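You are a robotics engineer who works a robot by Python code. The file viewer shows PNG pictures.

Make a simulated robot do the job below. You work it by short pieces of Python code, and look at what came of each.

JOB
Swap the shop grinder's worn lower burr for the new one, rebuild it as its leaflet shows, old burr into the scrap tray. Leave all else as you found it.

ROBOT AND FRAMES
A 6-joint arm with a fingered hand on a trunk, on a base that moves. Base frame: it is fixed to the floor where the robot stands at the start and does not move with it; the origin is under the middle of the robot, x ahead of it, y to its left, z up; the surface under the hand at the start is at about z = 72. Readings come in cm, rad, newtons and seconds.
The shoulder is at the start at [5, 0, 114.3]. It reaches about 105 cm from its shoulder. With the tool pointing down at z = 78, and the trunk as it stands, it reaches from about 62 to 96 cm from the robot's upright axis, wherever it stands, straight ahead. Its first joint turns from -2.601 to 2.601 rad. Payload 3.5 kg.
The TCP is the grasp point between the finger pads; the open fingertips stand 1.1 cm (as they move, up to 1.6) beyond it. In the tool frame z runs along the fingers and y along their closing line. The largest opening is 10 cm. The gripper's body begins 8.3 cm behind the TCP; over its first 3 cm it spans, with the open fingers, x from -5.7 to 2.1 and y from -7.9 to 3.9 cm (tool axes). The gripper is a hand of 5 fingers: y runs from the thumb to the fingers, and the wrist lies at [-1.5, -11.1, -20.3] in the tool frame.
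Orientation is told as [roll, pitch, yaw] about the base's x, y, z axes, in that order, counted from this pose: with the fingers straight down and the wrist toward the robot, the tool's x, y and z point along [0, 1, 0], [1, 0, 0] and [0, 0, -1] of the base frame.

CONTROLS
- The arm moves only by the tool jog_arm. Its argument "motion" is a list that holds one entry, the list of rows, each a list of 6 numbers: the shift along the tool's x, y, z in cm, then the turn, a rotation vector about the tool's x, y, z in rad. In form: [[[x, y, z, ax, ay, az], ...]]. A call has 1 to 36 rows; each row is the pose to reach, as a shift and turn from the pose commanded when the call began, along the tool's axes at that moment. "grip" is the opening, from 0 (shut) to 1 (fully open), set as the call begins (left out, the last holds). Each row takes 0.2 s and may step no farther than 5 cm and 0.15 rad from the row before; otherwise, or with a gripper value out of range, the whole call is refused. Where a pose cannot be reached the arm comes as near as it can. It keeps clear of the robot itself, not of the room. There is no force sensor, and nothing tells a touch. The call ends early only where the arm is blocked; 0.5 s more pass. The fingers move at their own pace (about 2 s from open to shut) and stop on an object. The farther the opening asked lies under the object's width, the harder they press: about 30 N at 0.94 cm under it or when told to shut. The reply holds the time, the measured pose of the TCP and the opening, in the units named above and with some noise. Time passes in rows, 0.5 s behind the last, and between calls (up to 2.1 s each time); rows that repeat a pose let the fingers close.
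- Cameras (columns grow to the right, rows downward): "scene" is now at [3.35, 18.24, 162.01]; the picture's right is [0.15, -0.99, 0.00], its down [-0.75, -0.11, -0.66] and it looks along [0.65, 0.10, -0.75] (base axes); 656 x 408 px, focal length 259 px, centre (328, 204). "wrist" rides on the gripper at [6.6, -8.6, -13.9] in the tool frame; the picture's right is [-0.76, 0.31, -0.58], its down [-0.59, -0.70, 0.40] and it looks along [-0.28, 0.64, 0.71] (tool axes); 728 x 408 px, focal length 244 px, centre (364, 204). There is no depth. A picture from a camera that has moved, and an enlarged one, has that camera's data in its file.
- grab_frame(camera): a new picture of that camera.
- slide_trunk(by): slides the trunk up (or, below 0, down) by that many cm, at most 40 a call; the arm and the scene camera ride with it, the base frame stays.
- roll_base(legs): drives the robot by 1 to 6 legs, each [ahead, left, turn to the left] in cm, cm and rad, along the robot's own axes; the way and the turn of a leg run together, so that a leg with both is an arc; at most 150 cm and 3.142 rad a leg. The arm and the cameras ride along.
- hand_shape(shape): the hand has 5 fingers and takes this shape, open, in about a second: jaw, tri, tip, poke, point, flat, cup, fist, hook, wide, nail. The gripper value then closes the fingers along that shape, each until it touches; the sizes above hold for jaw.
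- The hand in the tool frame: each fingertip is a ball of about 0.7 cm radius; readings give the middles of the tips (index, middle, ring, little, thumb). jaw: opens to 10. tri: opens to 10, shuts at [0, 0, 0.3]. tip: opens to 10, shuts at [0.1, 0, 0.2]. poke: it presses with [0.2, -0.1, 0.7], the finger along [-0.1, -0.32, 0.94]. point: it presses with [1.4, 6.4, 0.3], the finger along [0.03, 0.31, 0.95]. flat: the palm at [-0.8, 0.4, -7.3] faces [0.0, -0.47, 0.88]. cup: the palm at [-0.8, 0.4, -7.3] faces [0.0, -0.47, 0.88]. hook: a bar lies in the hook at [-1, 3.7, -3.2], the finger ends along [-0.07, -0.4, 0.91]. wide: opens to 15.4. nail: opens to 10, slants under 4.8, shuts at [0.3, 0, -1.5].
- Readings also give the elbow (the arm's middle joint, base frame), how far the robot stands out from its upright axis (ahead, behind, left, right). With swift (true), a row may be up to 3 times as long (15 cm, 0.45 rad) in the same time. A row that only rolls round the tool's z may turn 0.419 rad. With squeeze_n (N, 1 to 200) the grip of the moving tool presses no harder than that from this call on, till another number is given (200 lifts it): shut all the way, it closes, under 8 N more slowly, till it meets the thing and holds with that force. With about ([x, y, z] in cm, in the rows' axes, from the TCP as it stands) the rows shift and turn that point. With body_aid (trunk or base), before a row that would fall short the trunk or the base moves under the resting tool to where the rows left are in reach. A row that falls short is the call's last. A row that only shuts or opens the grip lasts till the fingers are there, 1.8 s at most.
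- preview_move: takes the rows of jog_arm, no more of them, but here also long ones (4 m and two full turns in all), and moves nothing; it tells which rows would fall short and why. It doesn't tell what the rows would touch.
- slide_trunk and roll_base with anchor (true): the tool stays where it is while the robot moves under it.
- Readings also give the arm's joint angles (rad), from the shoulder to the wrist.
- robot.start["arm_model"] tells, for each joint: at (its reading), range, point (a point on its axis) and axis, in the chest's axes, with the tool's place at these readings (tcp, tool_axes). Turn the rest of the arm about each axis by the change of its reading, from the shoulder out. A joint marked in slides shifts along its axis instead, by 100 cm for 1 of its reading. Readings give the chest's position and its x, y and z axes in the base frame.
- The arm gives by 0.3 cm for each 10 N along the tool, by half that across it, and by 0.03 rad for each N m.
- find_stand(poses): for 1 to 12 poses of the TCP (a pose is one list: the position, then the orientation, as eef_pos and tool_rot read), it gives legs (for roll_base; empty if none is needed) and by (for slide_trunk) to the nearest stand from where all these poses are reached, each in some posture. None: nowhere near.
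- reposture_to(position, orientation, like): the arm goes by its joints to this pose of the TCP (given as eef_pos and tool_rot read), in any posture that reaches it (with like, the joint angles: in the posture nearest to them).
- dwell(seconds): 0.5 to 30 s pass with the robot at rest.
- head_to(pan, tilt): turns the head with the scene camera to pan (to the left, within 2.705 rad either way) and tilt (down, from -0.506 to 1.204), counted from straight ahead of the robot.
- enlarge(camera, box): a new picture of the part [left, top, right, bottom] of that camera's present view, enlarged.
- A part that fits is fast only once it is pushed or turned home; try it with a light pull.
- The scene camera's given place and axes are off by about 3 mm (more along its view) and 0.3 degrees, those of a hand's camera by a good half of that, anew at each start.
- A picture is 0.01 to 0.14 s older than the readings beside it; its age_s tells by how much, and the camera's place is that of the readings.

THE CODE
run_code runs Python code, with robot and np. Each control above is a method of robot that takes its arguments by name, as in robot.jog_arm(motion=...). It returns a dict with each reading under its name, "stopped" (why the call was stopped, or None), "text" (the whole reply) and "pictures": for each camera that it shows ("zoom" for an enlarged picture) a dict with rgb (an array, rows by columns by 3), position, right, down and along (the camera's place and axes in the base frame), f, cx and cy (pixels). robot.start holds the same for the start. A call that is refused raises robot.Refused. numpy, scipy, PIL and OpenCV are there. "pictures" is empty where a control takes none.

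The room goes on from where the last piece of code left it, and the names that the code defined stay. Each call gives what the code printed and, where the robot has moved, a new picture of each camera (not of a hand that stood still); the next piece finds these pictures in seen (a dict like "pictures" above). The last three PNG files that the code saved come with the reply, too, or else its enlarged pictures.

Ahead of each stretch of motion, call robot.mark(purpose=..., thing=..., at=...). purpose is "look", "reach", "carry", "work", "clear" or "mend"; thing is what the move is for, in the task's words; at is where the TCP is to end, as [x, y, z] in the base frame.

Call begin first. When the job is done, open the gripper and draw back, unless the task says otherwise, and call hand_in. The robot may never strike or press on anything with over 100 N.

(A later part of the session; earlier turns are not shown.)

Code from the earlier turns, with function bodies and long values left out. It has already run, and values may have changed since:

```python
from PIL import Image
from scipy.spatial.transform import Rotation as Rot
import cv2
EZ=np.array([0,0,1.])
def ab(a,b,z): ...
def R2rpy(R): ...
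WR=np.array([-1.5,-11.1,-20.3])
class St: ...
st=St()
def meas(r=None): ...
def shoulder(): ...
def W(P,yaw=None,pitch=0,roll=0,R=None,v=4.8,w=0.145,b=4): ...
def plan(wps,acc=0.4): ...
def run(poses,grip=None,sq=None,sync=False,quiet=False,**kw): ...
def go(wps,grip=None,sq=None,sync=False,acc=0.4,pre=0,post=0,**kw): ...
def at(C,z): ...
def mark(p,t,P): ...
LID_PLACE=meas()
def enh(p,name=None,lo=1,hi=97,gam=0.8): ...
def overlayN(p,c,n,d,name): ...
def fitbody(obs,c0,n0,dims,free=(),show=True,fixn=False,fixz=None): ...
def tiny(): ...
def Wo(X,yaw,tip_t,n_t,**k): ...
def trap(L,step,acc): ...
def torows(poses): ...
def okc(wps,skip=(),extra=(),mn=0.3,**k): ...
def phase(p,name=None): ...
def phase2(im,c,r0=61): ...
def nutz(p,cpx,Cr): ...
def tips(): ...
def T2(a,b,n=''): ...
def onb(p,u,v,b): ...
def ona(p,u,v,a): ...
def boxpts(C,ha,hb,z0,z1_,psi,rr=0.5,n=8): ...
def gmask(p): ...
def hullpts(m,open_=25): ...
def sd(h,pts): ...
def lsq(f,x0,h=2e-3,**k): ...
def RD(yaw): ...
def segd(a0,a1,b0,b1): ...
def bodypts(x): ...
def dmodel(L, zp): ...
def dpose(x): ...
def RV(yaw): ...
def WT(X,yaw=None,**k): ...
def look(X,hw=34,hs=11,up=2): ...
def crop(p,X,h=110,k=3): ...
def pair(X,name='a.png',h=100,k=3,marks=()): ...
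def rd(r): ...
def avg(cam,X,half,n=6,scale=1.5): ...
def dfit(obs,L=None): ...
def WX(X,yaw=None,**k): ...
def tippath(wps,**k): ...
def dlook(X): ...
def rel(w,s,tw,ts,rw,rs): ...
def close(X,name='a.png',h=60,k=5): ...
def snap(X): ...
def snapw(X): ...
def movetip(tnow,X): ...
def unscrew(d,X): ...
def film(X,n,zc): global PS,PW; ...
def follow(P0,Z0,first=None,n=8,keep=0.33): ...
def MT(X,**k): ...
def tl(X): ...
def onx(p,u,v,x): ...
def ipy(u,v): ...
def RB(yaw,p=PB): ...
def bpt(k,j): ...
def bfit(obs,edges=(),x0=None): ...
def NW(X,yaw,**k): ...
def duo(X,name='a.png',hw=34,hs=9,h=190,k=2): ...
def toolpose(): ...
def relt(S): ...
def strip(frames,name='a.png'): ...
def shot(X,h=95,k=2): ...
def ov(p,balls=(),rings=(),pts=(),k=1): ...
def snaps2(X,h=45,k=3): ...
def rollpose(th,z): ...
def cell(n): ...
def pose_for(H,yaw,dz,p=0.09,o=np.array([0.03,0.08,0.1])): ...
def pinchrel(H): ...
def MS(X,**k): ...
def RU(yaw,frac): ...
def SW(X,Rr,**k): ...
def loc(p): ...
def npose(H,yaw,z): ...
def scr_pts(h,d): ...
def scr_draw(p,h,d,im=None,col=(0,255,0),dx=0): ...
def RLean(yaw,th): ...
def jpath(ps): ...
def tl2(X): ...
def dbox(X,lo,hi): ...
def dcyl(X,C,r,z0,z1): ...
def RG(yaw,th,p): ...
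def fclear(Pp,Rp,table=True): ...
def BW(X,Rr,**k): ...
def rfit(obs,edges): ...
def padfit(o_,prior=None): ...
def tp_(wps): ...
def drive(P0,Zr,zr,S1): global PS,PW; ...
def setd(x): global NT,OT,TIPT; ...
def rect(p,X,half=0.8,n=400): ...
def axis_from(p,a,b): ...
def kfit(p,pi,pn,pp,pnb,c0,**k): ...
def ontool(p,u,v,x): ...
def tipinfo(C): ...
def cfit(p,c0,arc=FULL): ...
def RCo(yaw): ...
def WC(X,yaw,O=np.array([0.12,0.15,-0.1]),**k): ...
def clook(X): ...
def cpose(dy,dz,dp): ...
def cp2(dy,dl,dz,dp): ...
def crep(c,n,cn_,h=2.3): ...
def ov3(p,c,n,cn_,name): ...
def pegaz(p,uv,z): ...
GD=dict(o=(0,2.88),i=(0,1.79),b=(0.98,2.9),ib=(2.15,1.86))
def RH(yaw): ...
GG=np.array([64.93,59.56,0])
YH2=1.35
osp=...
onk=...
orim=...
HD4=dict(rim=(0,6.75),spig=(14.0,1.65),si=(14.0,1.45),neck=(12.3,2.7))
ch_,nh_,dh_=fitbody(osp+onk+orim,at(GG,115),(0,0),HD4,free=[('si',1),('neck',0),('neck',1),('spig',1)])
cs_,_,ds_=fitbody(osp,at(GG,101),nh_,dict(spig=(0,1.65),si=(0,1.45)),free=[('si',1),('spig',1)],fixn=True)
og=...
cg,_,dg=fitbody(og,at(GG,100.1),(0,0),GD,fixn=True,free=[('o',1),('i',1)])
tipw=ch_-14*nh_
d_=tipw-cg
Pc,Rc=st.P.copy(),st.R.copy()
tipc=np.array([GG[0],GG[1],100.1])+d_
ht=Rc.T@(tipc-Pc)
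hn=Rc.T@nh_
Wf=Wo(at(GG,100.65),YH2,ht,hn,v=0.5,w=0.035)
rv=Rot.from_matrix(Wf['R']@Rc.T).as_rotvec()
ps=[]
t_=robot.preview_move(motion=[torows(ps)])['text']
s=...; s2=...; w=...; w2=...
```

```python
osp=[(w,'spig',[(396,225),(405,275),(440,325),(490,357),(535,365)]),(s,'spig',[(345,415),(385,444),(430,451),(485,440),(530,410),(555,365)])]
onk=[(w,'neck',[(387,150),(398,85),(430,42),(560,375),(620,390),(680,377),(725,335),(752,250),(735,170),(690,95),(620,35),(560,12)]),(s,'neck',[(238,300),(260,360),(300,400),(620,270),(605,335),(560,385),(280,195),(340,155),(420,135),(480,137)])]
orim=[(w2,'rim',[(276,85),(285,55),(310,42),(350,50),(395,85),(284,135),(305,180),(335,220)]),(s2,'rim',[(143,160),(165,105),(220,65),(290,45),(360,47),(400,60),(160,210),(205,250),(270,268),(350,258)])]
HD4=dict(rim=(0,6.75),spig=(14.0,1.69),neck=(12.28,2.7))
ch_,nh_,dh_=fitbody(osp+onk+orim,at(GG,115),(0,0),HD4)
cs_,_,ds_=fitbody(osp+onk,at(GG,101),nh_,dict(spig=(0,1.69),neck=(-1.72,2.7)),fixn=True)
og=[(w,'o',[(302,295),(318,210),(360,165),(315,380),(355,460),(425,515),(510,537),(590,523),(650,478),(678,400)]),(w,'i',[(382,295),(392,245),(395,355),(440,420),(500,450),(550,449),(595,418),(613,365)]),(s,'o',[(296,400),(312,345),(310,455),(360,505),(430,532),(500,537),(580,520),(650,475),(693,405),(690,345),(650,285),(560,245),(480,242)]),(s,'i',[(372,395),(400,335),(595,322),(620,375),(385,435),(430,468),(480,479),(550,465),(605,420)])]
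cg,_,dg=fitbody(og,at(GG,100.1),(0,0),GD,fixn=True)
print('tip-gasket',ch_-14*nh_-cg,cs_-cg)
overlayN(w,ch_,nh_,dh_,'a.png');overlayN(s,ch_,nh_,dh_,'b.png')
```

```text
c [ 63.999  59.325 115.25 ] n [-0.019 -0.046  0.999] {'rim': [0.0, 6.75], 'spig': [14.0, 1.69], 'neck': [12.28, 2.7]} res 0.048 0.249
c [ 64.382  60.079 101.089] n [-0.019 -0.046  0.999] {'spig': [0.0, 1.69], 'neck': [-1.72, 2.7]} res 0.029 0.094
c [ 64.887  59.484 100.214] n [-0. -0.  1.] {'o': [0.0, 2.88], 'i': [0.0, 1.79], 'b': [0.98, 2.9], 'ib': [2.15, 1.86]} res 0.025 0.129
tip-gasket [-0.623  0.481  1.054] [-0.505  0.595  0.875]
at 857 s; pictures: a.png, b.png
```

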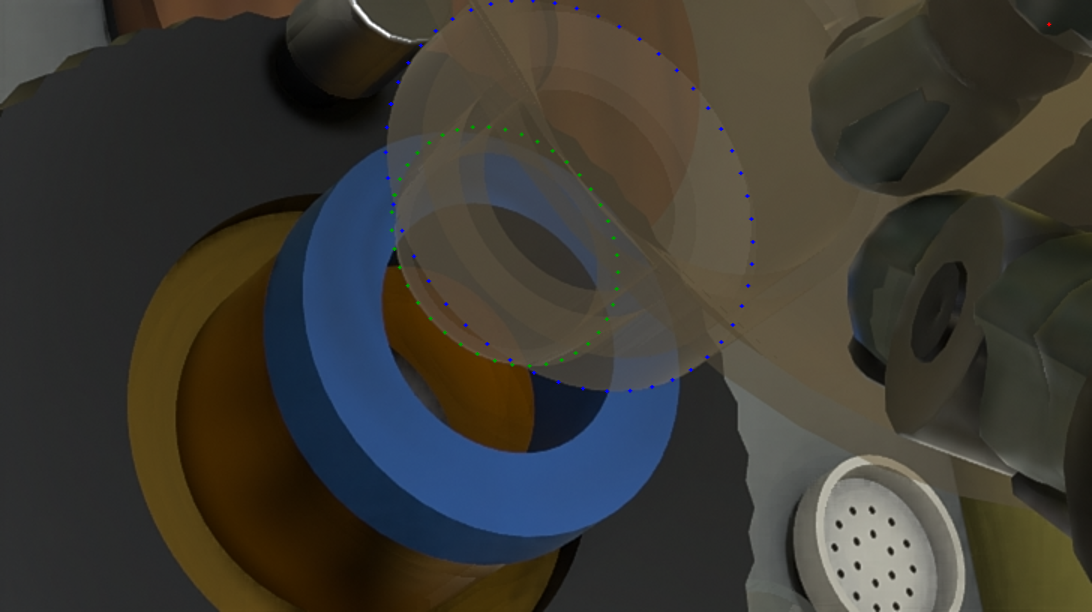

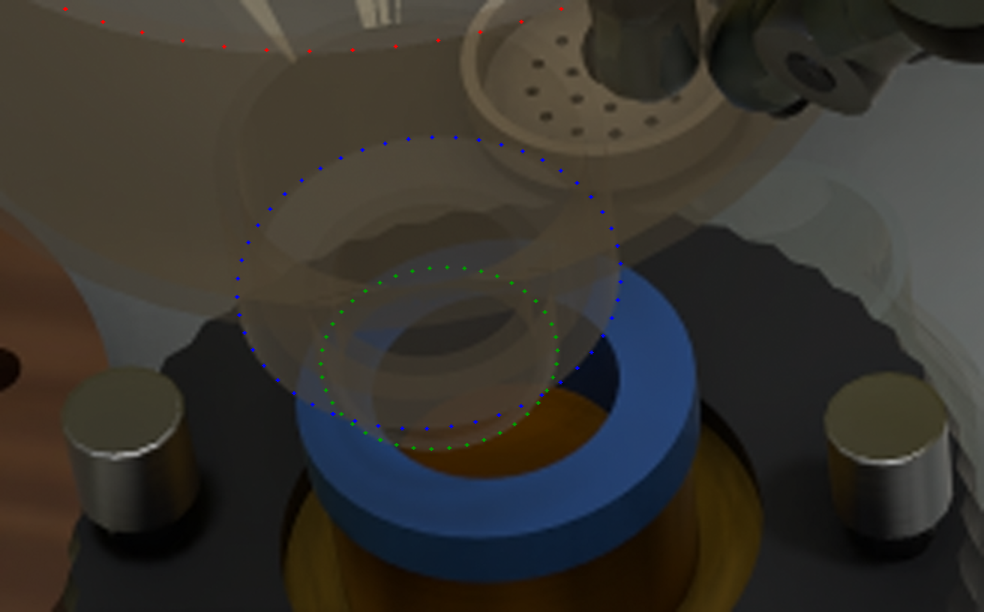

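```python
def hopmove(d_,nh_,zt,n=4,frac=1.0,lat=(0,0,0)):
    Pc,Rc=st.P.copy(),st.R.copy();tipc=at(GG,100.1)+d_
    ht=Rc.T@(tipc-Pc);ax=np.cross(nh_,EZ)*frac;ps=[]
    for u_ in trap(1,1.5/n,3.0/n**2*1.5):
        Rk=Rot.from_rotvec(ax*u_).as_matrix()@Rc;X=tipc+(at(GG,zt)+lat-tipc)*u_;ps.append((X-Rk@ht,Rk))
    return ps
def hoplook():
    global w,s,w2,s2
    w=avg('wrist',at(GG,101.2),34,n=3,scale=1.5);enh(w,'a.png',lo=3,hi=99.5,gam=1.0)
    s=avg('scene',at(GG,101.5),9,n=6,scale=1.5);enh(s,'b.png',lo=3,hi=97,gam=1.0)
    w2=avg('wrist',at(GG,112),110,n=2,scale=1.0);s2=avg('scene',at(GG,111),28,n=4,scale=1.0)
    Image.fromarray(np.vstack([enh(w2,hi=99.5,gam=.7)['rgb'],np.pad(enh(s2,hi=99,gam=.7)['rgb'],((0,0),(0,72),(0,0)))])).save('c.png')
s_new=avg('scene',at(GG,101.5),9,n=4,scale=1.5)
dif=np.abs(s_new['rgb'].astype(float)-s['rgb']).mean(2);print('change since last picture',np.percentile(cv2.GaussianBlur(dif,(0,0),2),[50,99,99.9]))
ps=hopmove(np.array([-0.55,0.55,0.93]),nh_,100.6,frac=0.7);print(len(ps))
t_=robot.preview_move(motion=[torows(ps)])['text'];print(t_[:100])
if 'every row' in t_:
    mark('carry','hopper',ps[-1][0]);run(ps);tips();hoplook()
```

```text
change since last picture [0.375 0.55  0.615]
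4
every row is in reach
fingertips at the last pose, as now bent (base frame): [[62.1, 53.7, 112.5], [
t 858.3 n 4 stop None pos [ 62.89  52.81 112.54] rpy [-0.038, -0.228, 1.351] gap 0.02 err [ 0.041  0.129 -0.277] [-0.005 -0.    -0.004]
   tips [0.94, 0.63, 0.2] [-0.89, 0.51, 0.31] [-0.02, -0.46, 0.22] gap 0.02
at 858 s; pictures: scene, wrist, a.png, b.png, c.png
```

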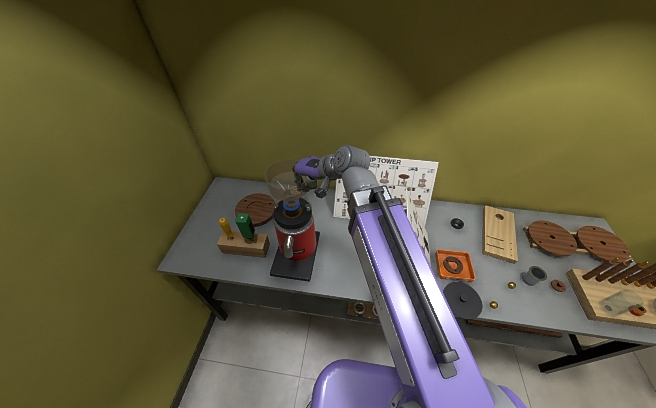

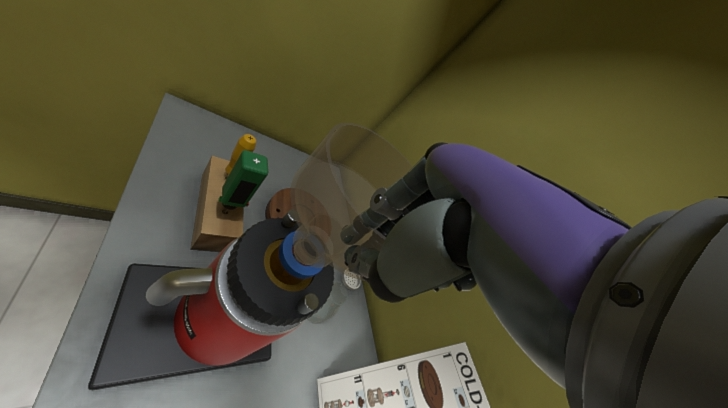

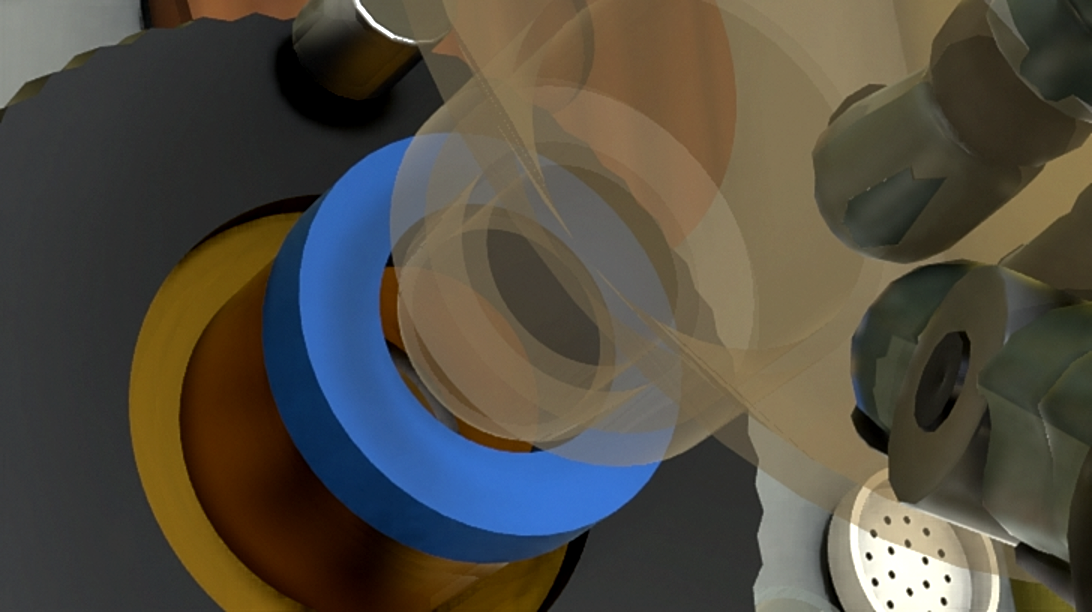

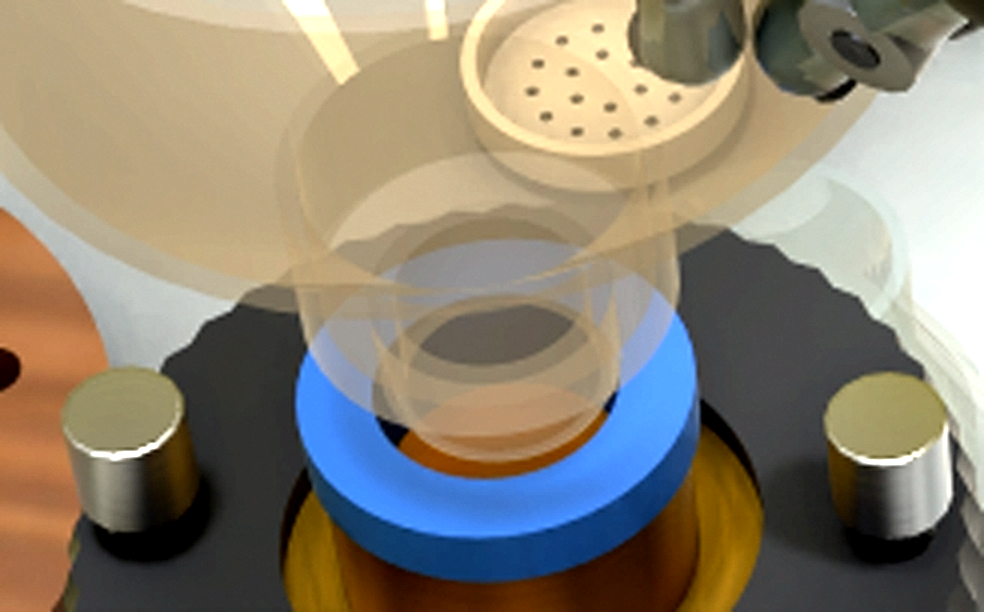

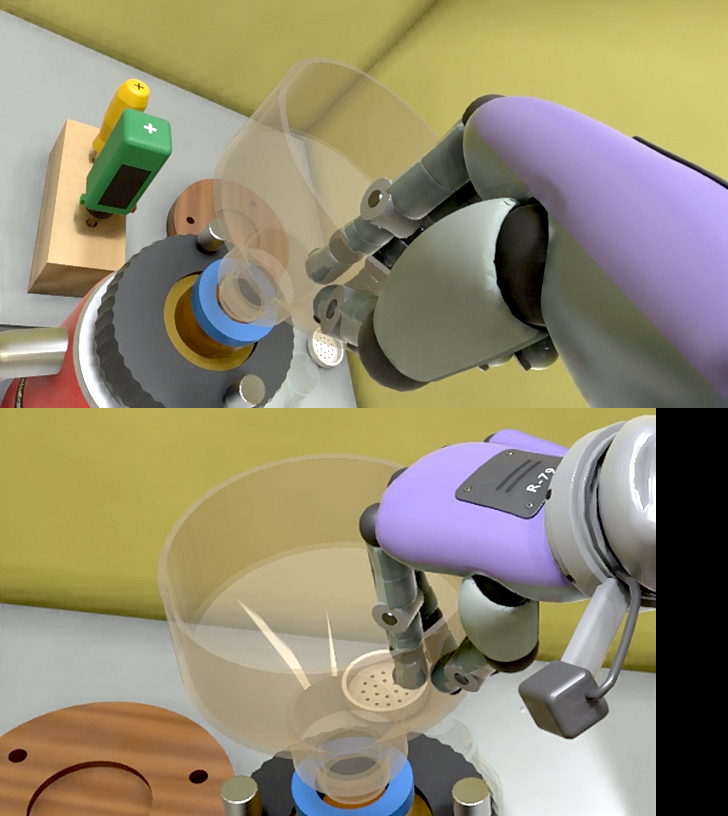

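```python
osp=[(w,'spig',[(399,300),(408,352),(443,402),(493,434),(538,442)]),(s,'spig',[(405,425),(445,455),(492,462),(547,451),(592,421),(616,378)])]
onk=[(w,'neck',[(390,225),(401,160),(433,117),(563,451),(623,466),(683,453),(728,411),(755,326),(738,246),(693,171),(623,110),(560,86)]),(s,'neck',[(298,315),(320,375),(360,413),(680,290),(665,350),(620,398),(340,212),(400,172),(480,152),(540,154)])]
orim=[(w2,'rim',[(279,102),(288,72),(313,59),(353,67),(398,102),(287,152),(308,197),(338,237)]),(s2,'rim',[(160,165),(182,108),(237,68),(307,48),(377,51),(177,215),(222,254),(287,271),(367,261)])]
ch_,nh_,dh_=fitbody(osp+onk+orim,at(GG,115),(0,0),HD4)
cs_,_,ds_=fitbody(osp+onk,at(GG,101),nh_,dict(spig=(0,1.69),neck=(-1.72,2.7)),fixn=True)
og=[(w,'o',[(299,295),(316,210),(358,160),(313,380),(353,460),(423,515),(510,536),(590,522),(650,476),(680,400)]),(w,'i',[(379,295),(390,248),(393,355),(438,420),(500,450),(540,451)]),(s,'o',[(296,400),(312,345),(310,455),(360,505),(430,532),(500,537),(580,520),(650,475),(693,405),(690,345),(650,285),(560,245),(480,242)]),(s,'i',[(372,395),(400,335),(620,375),(385,435),(430,468),(480,479),(550,465),(605,420)])]
cg,_,dg=fitbody(og,at(GG,100.1),(0,0),GD,fixn=True)
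d_=(ch_-14*nh_+cs_)/2-cg;print('tip-gasket',ch_-14*nh_-cg,cs_-cg)
if np.linalg.norm(d_[:2])<0.2:
    Pc,Rc=st.P.copy(),st.R.copy();dl=-0.6*d_*[1,1,0]
    ps=[(Pc+dl+[0,0,-dz],Rc) for dz in (0.2,0.55,1.0,1.5,1.95,d_[2]+1.72+0.15)]
    mark('carry','hopper',ps[-1][0]);run(ps);tips();hoplook()
else: tiny()
```

```text
c [ 64.67   59.109 114.691] n [-0.01  -0.014  1.   ] {'rim': [0.0, 6.75], 'spig': [14.0, 1.69], 'neck': [12.28, 2.7]} res 0.047 0.131
c [ 64.928  59.429 100.481] n [-0.01  -0.014  1.   ] {'spig': [0.0, 1.69], 'neck': [-1.72, 2.7]} res 0.031 0.09
c [ 64.862  59.472 100.225] n [-0. -0.  1.] {'o': [0.0, 2.88], 'i': [0.0, 1.79], 'b': [0.98, 2.9], 'ib': [2.15, 1.86]} res 0.023 0.132
tip-gasket [-0.054 -0.164  0.468] [ 0.066 -0.043  0.256]
t 859.8 n 6 stop None pos [ 62.94  52.89 110.48] rpy [-0.038, -0.228, 1.351] gap 0.02 err [ 0.095  0.147 -0.105] [-0.005 -0.    -0.004]
   tips [0.94, 0.63, 0.2] [-0.89, 0.51, 0.31] [-0.02, -0.46, 0.22] gap 0.02
at 860 s; pictures: scene, wrist, a.png, b.png, c.png
```

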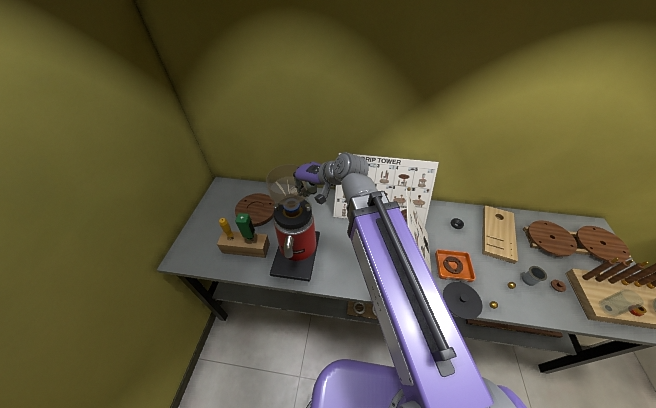

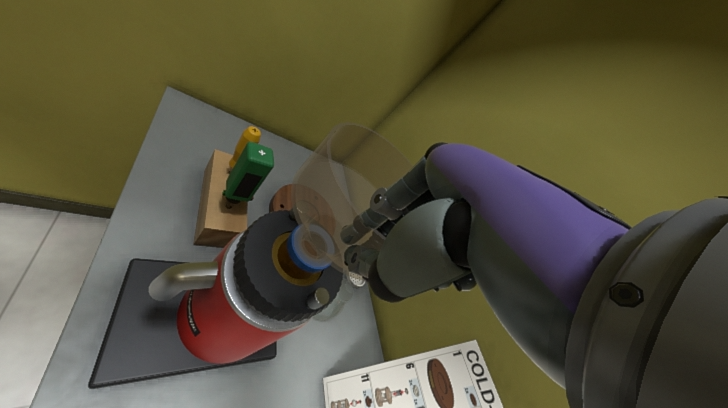

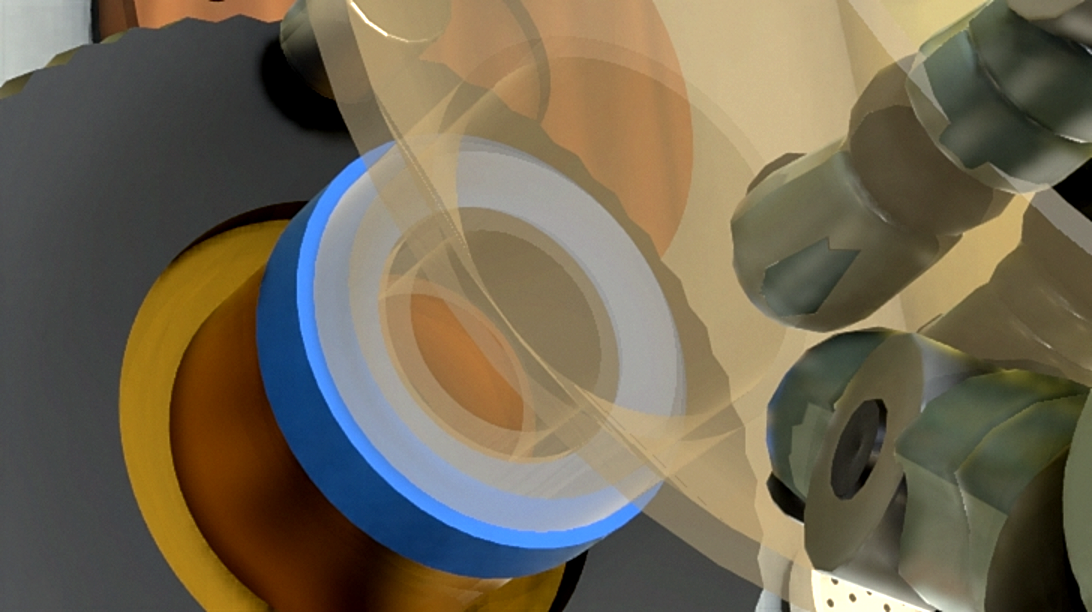

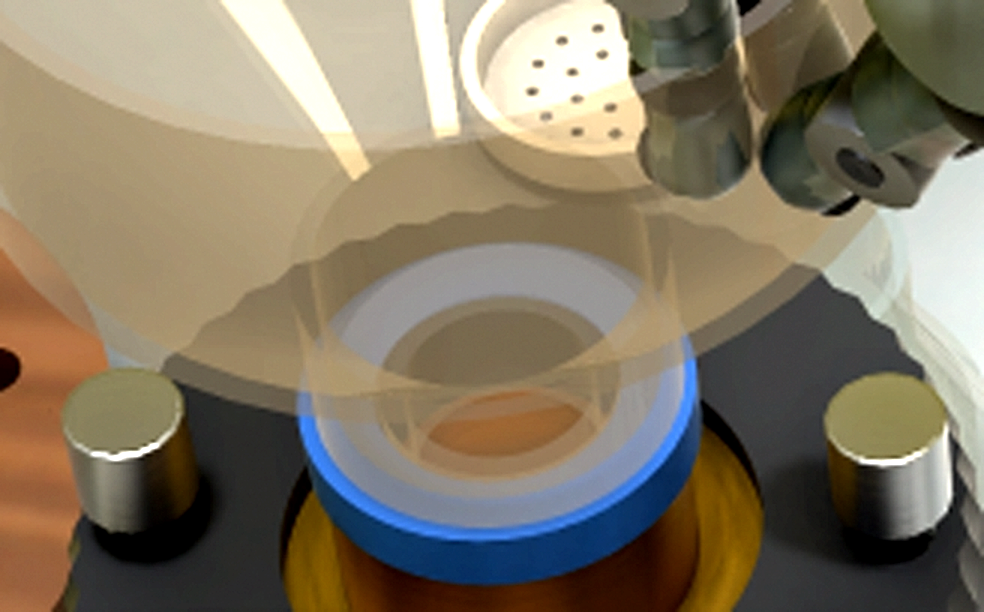

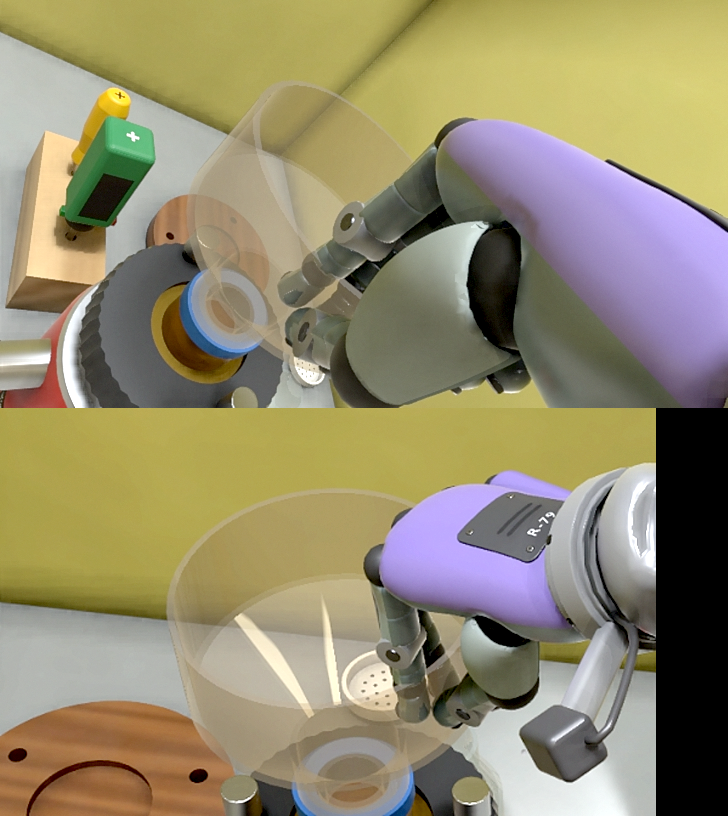

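```python
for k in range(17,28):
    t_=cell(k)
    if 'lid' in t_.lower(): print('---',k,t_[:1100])
print(LID_PLACE)
Pc,Rc=st.P.copy(),st.R.copy()
mark('clear','hopper',Pc+[0,0,5.5])
run([(Pc,Rc)],grip=0.35);tips()
run([(Pc+[0,0,0.8],Rc),(Pc+[0,0,2.6],Rc),(Pc+[0,0,4.6],Rc),(Pc+[0,0,5.5],Rc)])
s2=avg('scene',at(GG,107),28,n=4,scale=1.5);enh(s2,'a.png',hi=99,gam=.7)
sl=avg('scene',np.array([69.3,-7.37,73.5]),24,n=5,scale=1.5);enh(sl,'b.png',hi=90,gam=.6)
```

```text
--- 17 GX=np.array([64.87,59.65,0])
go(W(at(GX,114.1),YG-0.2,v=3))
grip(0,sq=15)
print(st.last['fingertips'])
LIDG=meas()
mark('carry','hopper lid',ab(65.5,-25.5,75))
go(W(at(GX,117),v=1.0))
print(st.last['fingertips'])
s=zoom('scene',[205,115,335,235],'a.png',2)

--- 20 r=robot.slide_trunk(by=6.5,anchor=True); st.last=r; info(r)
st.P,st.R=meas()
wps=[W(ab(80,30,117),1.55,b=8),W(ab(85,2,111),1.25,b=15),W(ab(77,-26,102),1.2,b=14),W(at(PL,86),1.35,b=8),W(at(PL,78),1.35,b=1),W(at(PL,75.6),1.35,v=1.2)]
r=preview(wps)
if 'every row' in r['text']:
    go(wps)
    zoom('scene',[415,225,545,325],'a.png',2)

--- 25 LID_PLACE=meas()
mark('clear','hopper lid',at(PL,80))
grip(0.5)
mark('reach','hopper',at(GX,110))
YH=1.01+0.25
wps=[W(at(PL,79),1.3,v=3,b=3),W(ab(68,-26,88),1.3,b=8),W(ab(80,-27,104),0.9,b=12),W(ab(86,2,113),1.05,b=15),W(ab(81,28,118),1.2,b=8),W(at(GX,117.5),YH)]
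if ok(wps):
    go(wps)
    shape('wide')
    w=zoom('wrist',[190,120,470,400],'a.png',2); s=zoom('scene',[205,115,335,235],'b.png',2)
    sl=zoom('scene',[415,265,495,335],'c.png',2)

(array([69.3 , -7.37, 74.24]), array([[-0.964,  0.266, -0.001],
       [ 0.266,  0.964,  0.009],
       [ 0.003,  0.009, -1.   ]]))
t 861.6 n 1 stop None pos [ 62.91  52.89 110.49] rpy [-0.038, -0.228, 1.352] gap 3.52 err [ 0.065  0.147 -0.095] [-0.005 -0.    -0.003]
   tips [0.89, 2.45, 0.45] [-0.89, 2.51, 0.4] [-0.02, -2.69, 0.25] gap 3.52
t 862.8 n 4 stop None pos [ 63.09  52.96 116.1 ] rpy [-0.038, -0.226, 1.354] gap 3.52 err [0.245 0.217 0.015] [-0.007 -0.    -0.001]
at 863 s; pictures: scene, wrist, a.png, b.png
```

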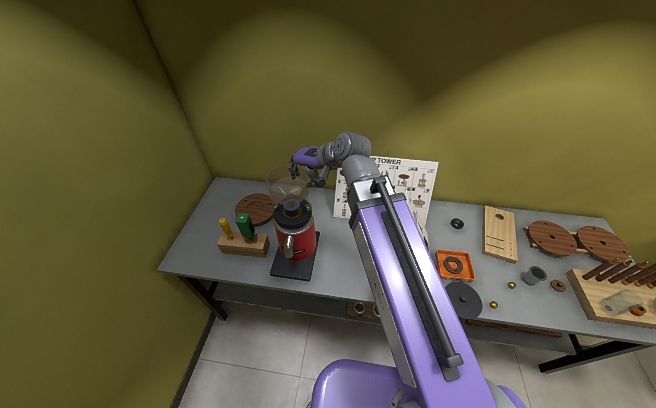

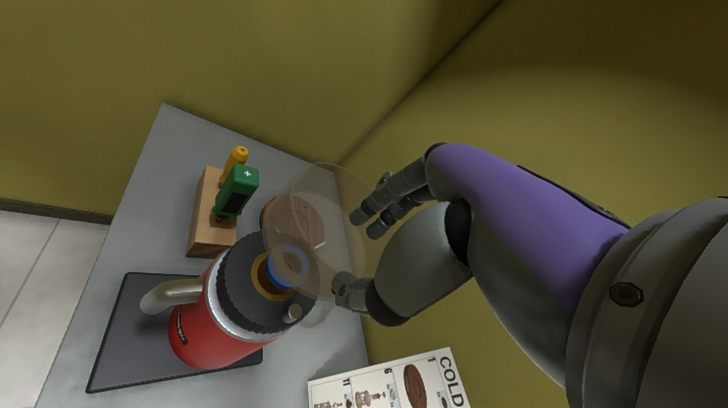

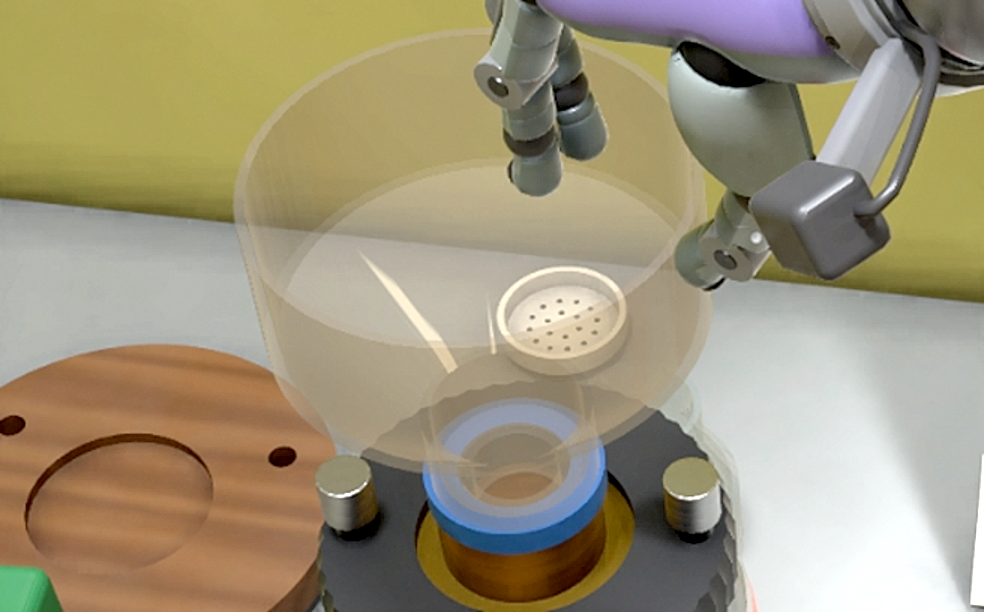

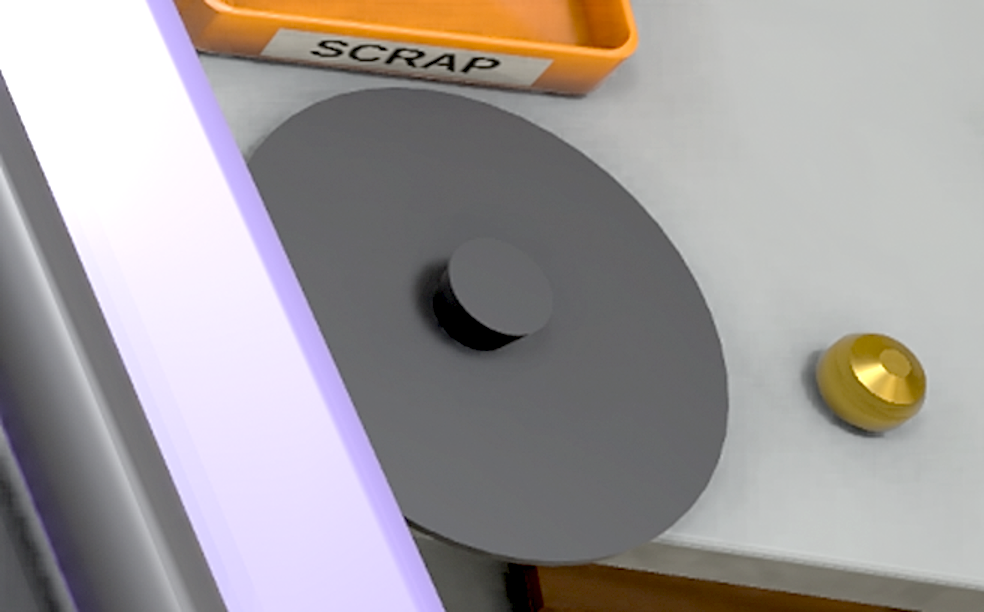

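```python
w2=avg('wrist',at(GG,110),100,n=2,scale=1.5);enh(w2,'a.png',hi=99.5,gam=.7)
orim=[(s2,'rim',[(234,200),(250,140),(310,80),(400,40),(480,29),(620,55),(690,130),(705,190),(255,265),(320,325),(420,347),(520,338),(610,300),(675,250)]),(s2,'g',[(423,470),(440,505),(490,531),(540,528),(590,500),(606,460),(580,415),(520,397),(460,412)])]
ch_,nh_,dh_=fitbody(orim,at(GG,112.4),(0,0),dict(rim=(0,6.75),g=(12.28,2.88)),fixz=112.4)
cl,_,dl=fitbody([(sl,'k',[(448,272),(460,246),(487,238),(525,255),(552,295),(545,325),(518,337),(480,325),(455,298)]),(sl,'l',[(250,158),(310,105),(400,87),(500,108),(600,170),(685,265),(727,380),(712,475),(660,535),(570,560)])],[69.3,-7.37,74.95],(0,0),dict(k=(0,1.4),l=(2.0,6.8)),free=[('k',1),('l',1),('l',0)],fixn=True,fixz=74.95)
PLd=at(cl,74.25)
wps=[W(ab(80,26,116.5),R=RB(1.25,-0.1),b=8),W(ab(85,0,111),1.05,b=15),W(ab(79,-26,102),1.0,b=12),W(at(cl,87),1.3,b=8),W(at(cl,79),1.3,b=1)]
print(okc(wps,skip=['hopper']),len(plan(wps)),[round(float(np.linalg.norm(P+R@WR-shoulder())),1) for P,R in plan(wps)])
```

```text
c [ 65.09   59.604 112.4  ] n [0.008 0.007 1.   ] {'rim': [0.0, 6.75], 'g': [12.28, 2.88]} res 0.047 0.158
c [69.45  -7.056 74.95 ] n [ 0. -0.  1.] {'k': [0.0, 1.42], 'l': [1.98, 6.9]} res 0.014 0.056
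clear: [(('tips', 'table'), 5.7, 22), (('tips', 'leafF'), 9.9, 10), (('thMCP', 'table'), 10.6, 22)]
True 22 [50.9, 51.9, 53.4, 54.0, 54.1, 54.2, 54.5, 54.9, 55.2, 55.6, 56.0, 56.4, 57.0, 57.5, 57.6, 57.0, 55.8, 54.6, 54.1, 54.8, 55.7, 56.1]
at 863 s; pictures: scene, wrist, a.png
```

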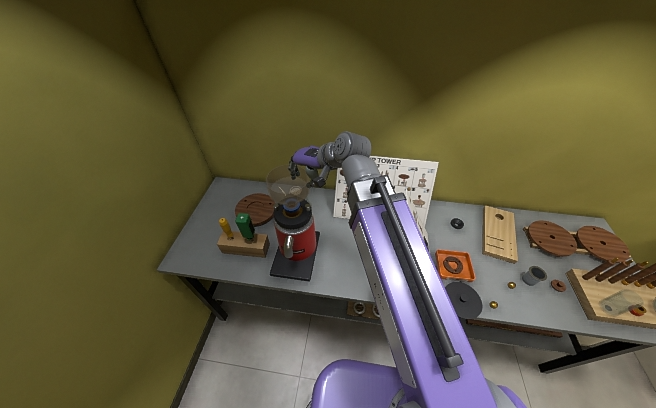

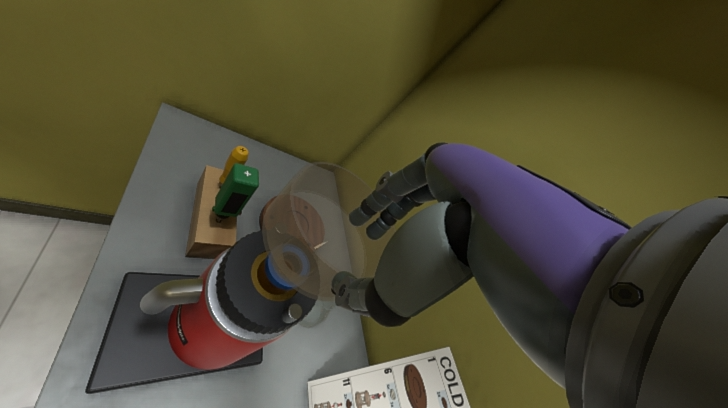

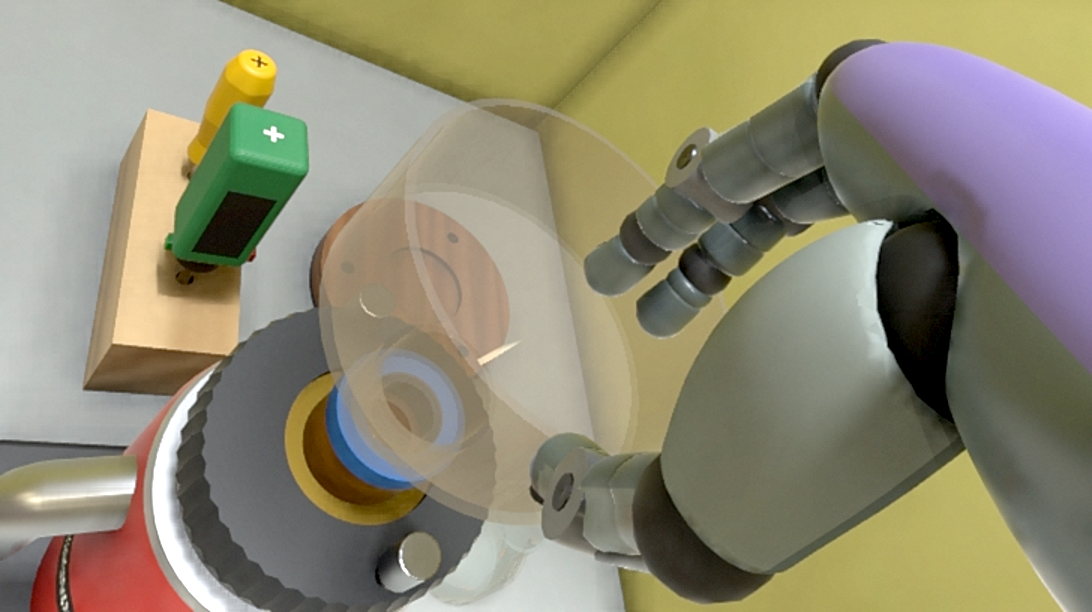

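```python
KL=np.array([69.38,-7.2,74.6])
wps=[W(ab(80,26,116.5),R=RB(1.25,-0.1),b=8),W(ab(85,0,111),1.05,b=15),W(ab(79,-26,102),1.0,b=12),W(at(KL,87),1.3,b=8),W(at(KL,78),1.3,b=1),W(KL,1.3,v=2)]
assert okc(wps,skip=['hopper','table'])
mark('reach','hopper lid',KL)
go(wps,grip=0.5);tips()
w=avg('wrist',at(KL,74),90,n=3,scale=1.5);enh(w,'a.png',hi=90,gam=.6)
```

```text
clear: [(('tips', 'leafF'), 8.9, 23), (('knuck', 'leafF'), 10.1, 23), (('little', 'leafF'), 12.5, 23)]
t 868.7 n 23 stop None pos [69.56 -7.12 74.65] rpy [-0.002, 0.007, 1.297] gap 4.72 err [0.18 0.08 0.05] [-0.007 -0.    -0.003]
   tips [0.87, 3.18, 0.42] [-0.92, 3.12, 0.49] [-0.02, -3.14, 0.3] gap 4.72
at 869 s; pictures: scene, wrist, a.png
```

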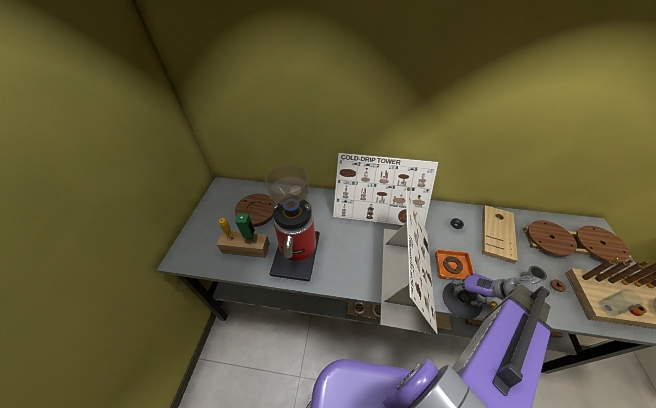

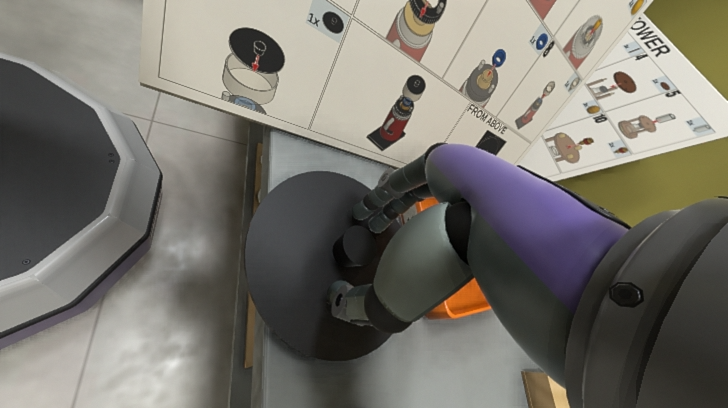

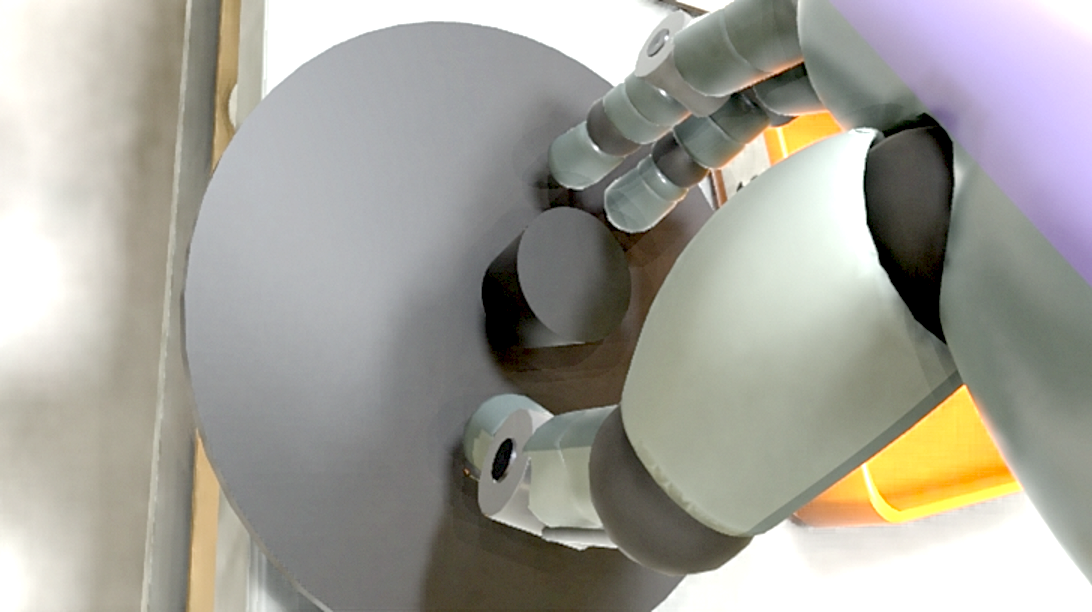

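```python
ol=[(w,'k',[(517,260),(528,222),(562,206),(600,222),(628,270),(622,320),(588,342),(545,325)]),(w,'l',[(187,295),(205,190),(270,90),(350,38),(440,21),(540,40),(610,85),(200,430),(250,530),(320,605)]),
    (sl,'k',[(448,272),(460,246),(487,238),(525,255),(552,295),(545,325),(518,337),(480,325),(455,298)]),(sl,'l',[(250,158),(310,105),(400,87),(500,108),(600,170),(685,265),(727,380),(712,475),(660,535),(570,560)])]
cl,_,dl=fitbody(ol,[69.3,-7.37,74.95],(0,0),dict(k=(0,1.42),l=(2.0,6.9)),free=[('k',1),('l',1),('l',0)],fixn=True)
cl2,_,_=fitbody(ol[:2],cl,(0,0),dl,fixn=True)
tg=(cl+cl2)/2;tg[2]-=0.62
P,R=meas();d_=tg-P;print('to go',d_)
assert np.linalg.norm(d_)<1
Pl=st.P+d_*[1,1,1]
mark('reach','hopper lid',Pl)
run([(Pl,st.R)],grip=0.33,quiet=True)
run([(Pl,st.R)],grip=0,sq=15);tips();tipinfo(cl)
w=avg('wrist',at(KL,74),90,n=3,scale=1.5);enh(w,'a.png',hi=90,gam=.6)
```

```text
c [69.354 -6.998 75.134] n [ 0. -0.  1.] {'k': [0.0, 1.41], 'l': [1.99, 6.89]} res 0.018 0.058
c [69.359 -6.998 75.137] n [0. 0. 1.] {'k': [0.0, 1.41], 'l': [1.99, 6.89]} res 0.018 0.053
to go [-0.204  0.122 -0.134]
t 870.8 n 1 stop None pos [69.29 -7.03 74.53] rpy [-0.002, 0.007, 1.297] gap 1.99 err [0.114 0.048 0.064] [-0.007 -0.    -0.003]
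   tips [0.89, 1.49, 0.44] [-0.97, 1.47, 0.33] [0.02, -1.71, 0.14] gap 1.99
tip z [74.08, 74.19, 78.86, 79.71, 74.4] tip r [1.72, 1.69, 2.76, 3.54, 1.76]
at 871 s; pictures: scene, wrist, a.png
```

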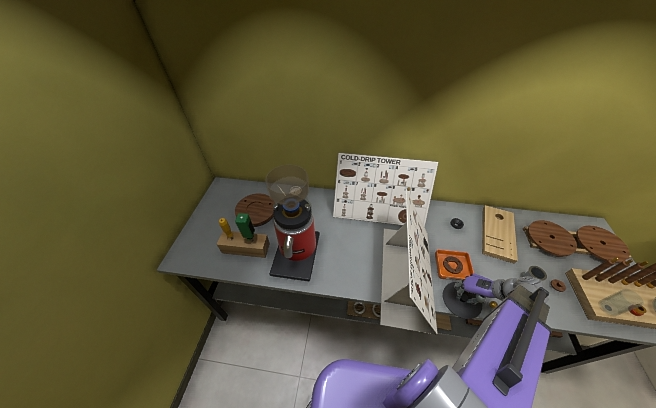

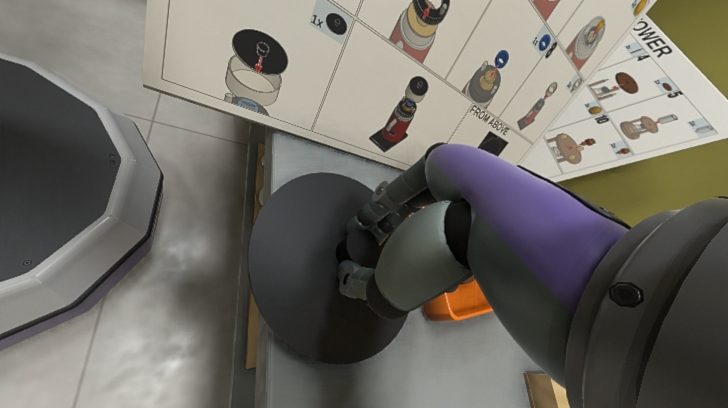

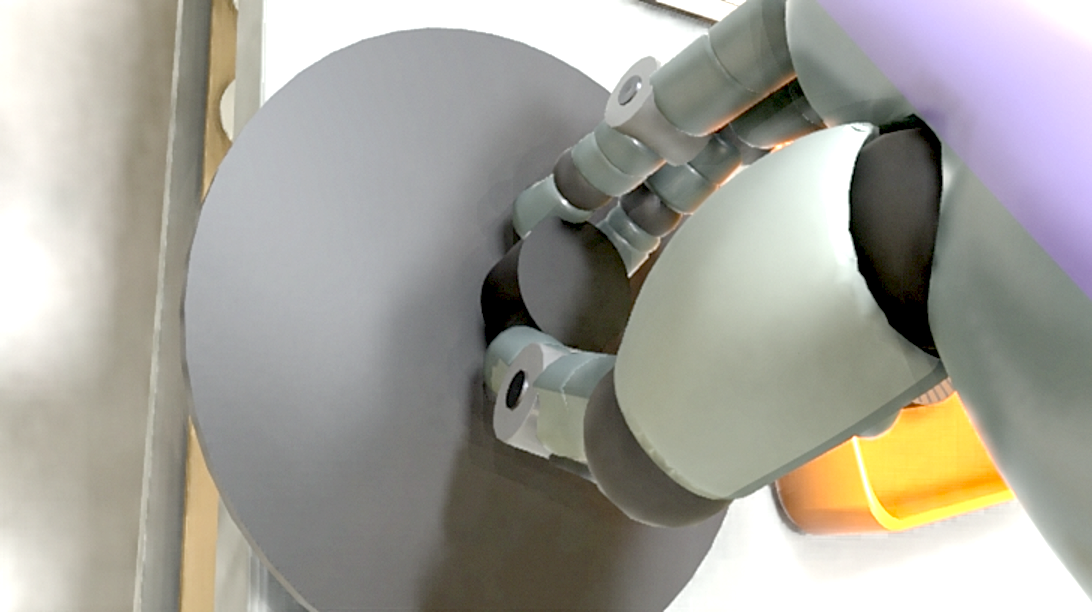

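```python
GH=np.array([65.03,59.58,0]);OL=np.array([0.15,0.15,-0.2]);YL=1.3
wps=[W(st.P+[0,0,3.5],v=2,b=2),W(at(KL,87),1.3,b=8),W(ab(79,-26,103),1.0,b=12),W(ab(85,0,112),1.05,b=15),W(ab(81,24,118),1.2,b=8),W(at(GH,117.8)-OL,YL,b=1.5),W(at(GH,115.6)-OL,YL,v=1.2)]
ex=[('lid%d'%i,(6.2*np.cos(t),6.2*np.sin(t),1.9),0.7) for i,t in enumerate(np.arange(8)*np.pi/4)]
good=okc(wps,skip=['hopper','table'],extra=ex,acc=.3);print(good,len(plan(wps,.3)))
if good:
    mark('carry','hopper lid',wps[-1]['P'])
    go(wps,acc=.3);tips()
    w=avg('wrist',at(GH,113),110,n=3,scale=1.5);enh(w,'a.png',hi=99,gam=.6)
    s=avg('scene',at(GH,111),22,n=5,scale=1.5);enh(s,'b.png',hi=99,gam=.7)
```

```text
clear: [(('lid1', 'leafF'), 3.4, 1), (('lid2', 'leafF'), 3.9, 1), (('lid0', 'leafF'), 6.3, 1)]
True 27
t 877.4 n 27 stop None pos [ 65.03  59.79 115.52] rpy [-0.002, 0.009, 1.299] gap 1.78 err [ 0.15  0.36 -0.28] [-0.009  0.    -0.001]
   tips [0.87, 1.39, 0.26] [-0.76, 1.69, 0.38] [-0.12, -1.74, 0.33] gap 1.78
at 877 s; pictures: scene, wrist, a.png, b.png
```

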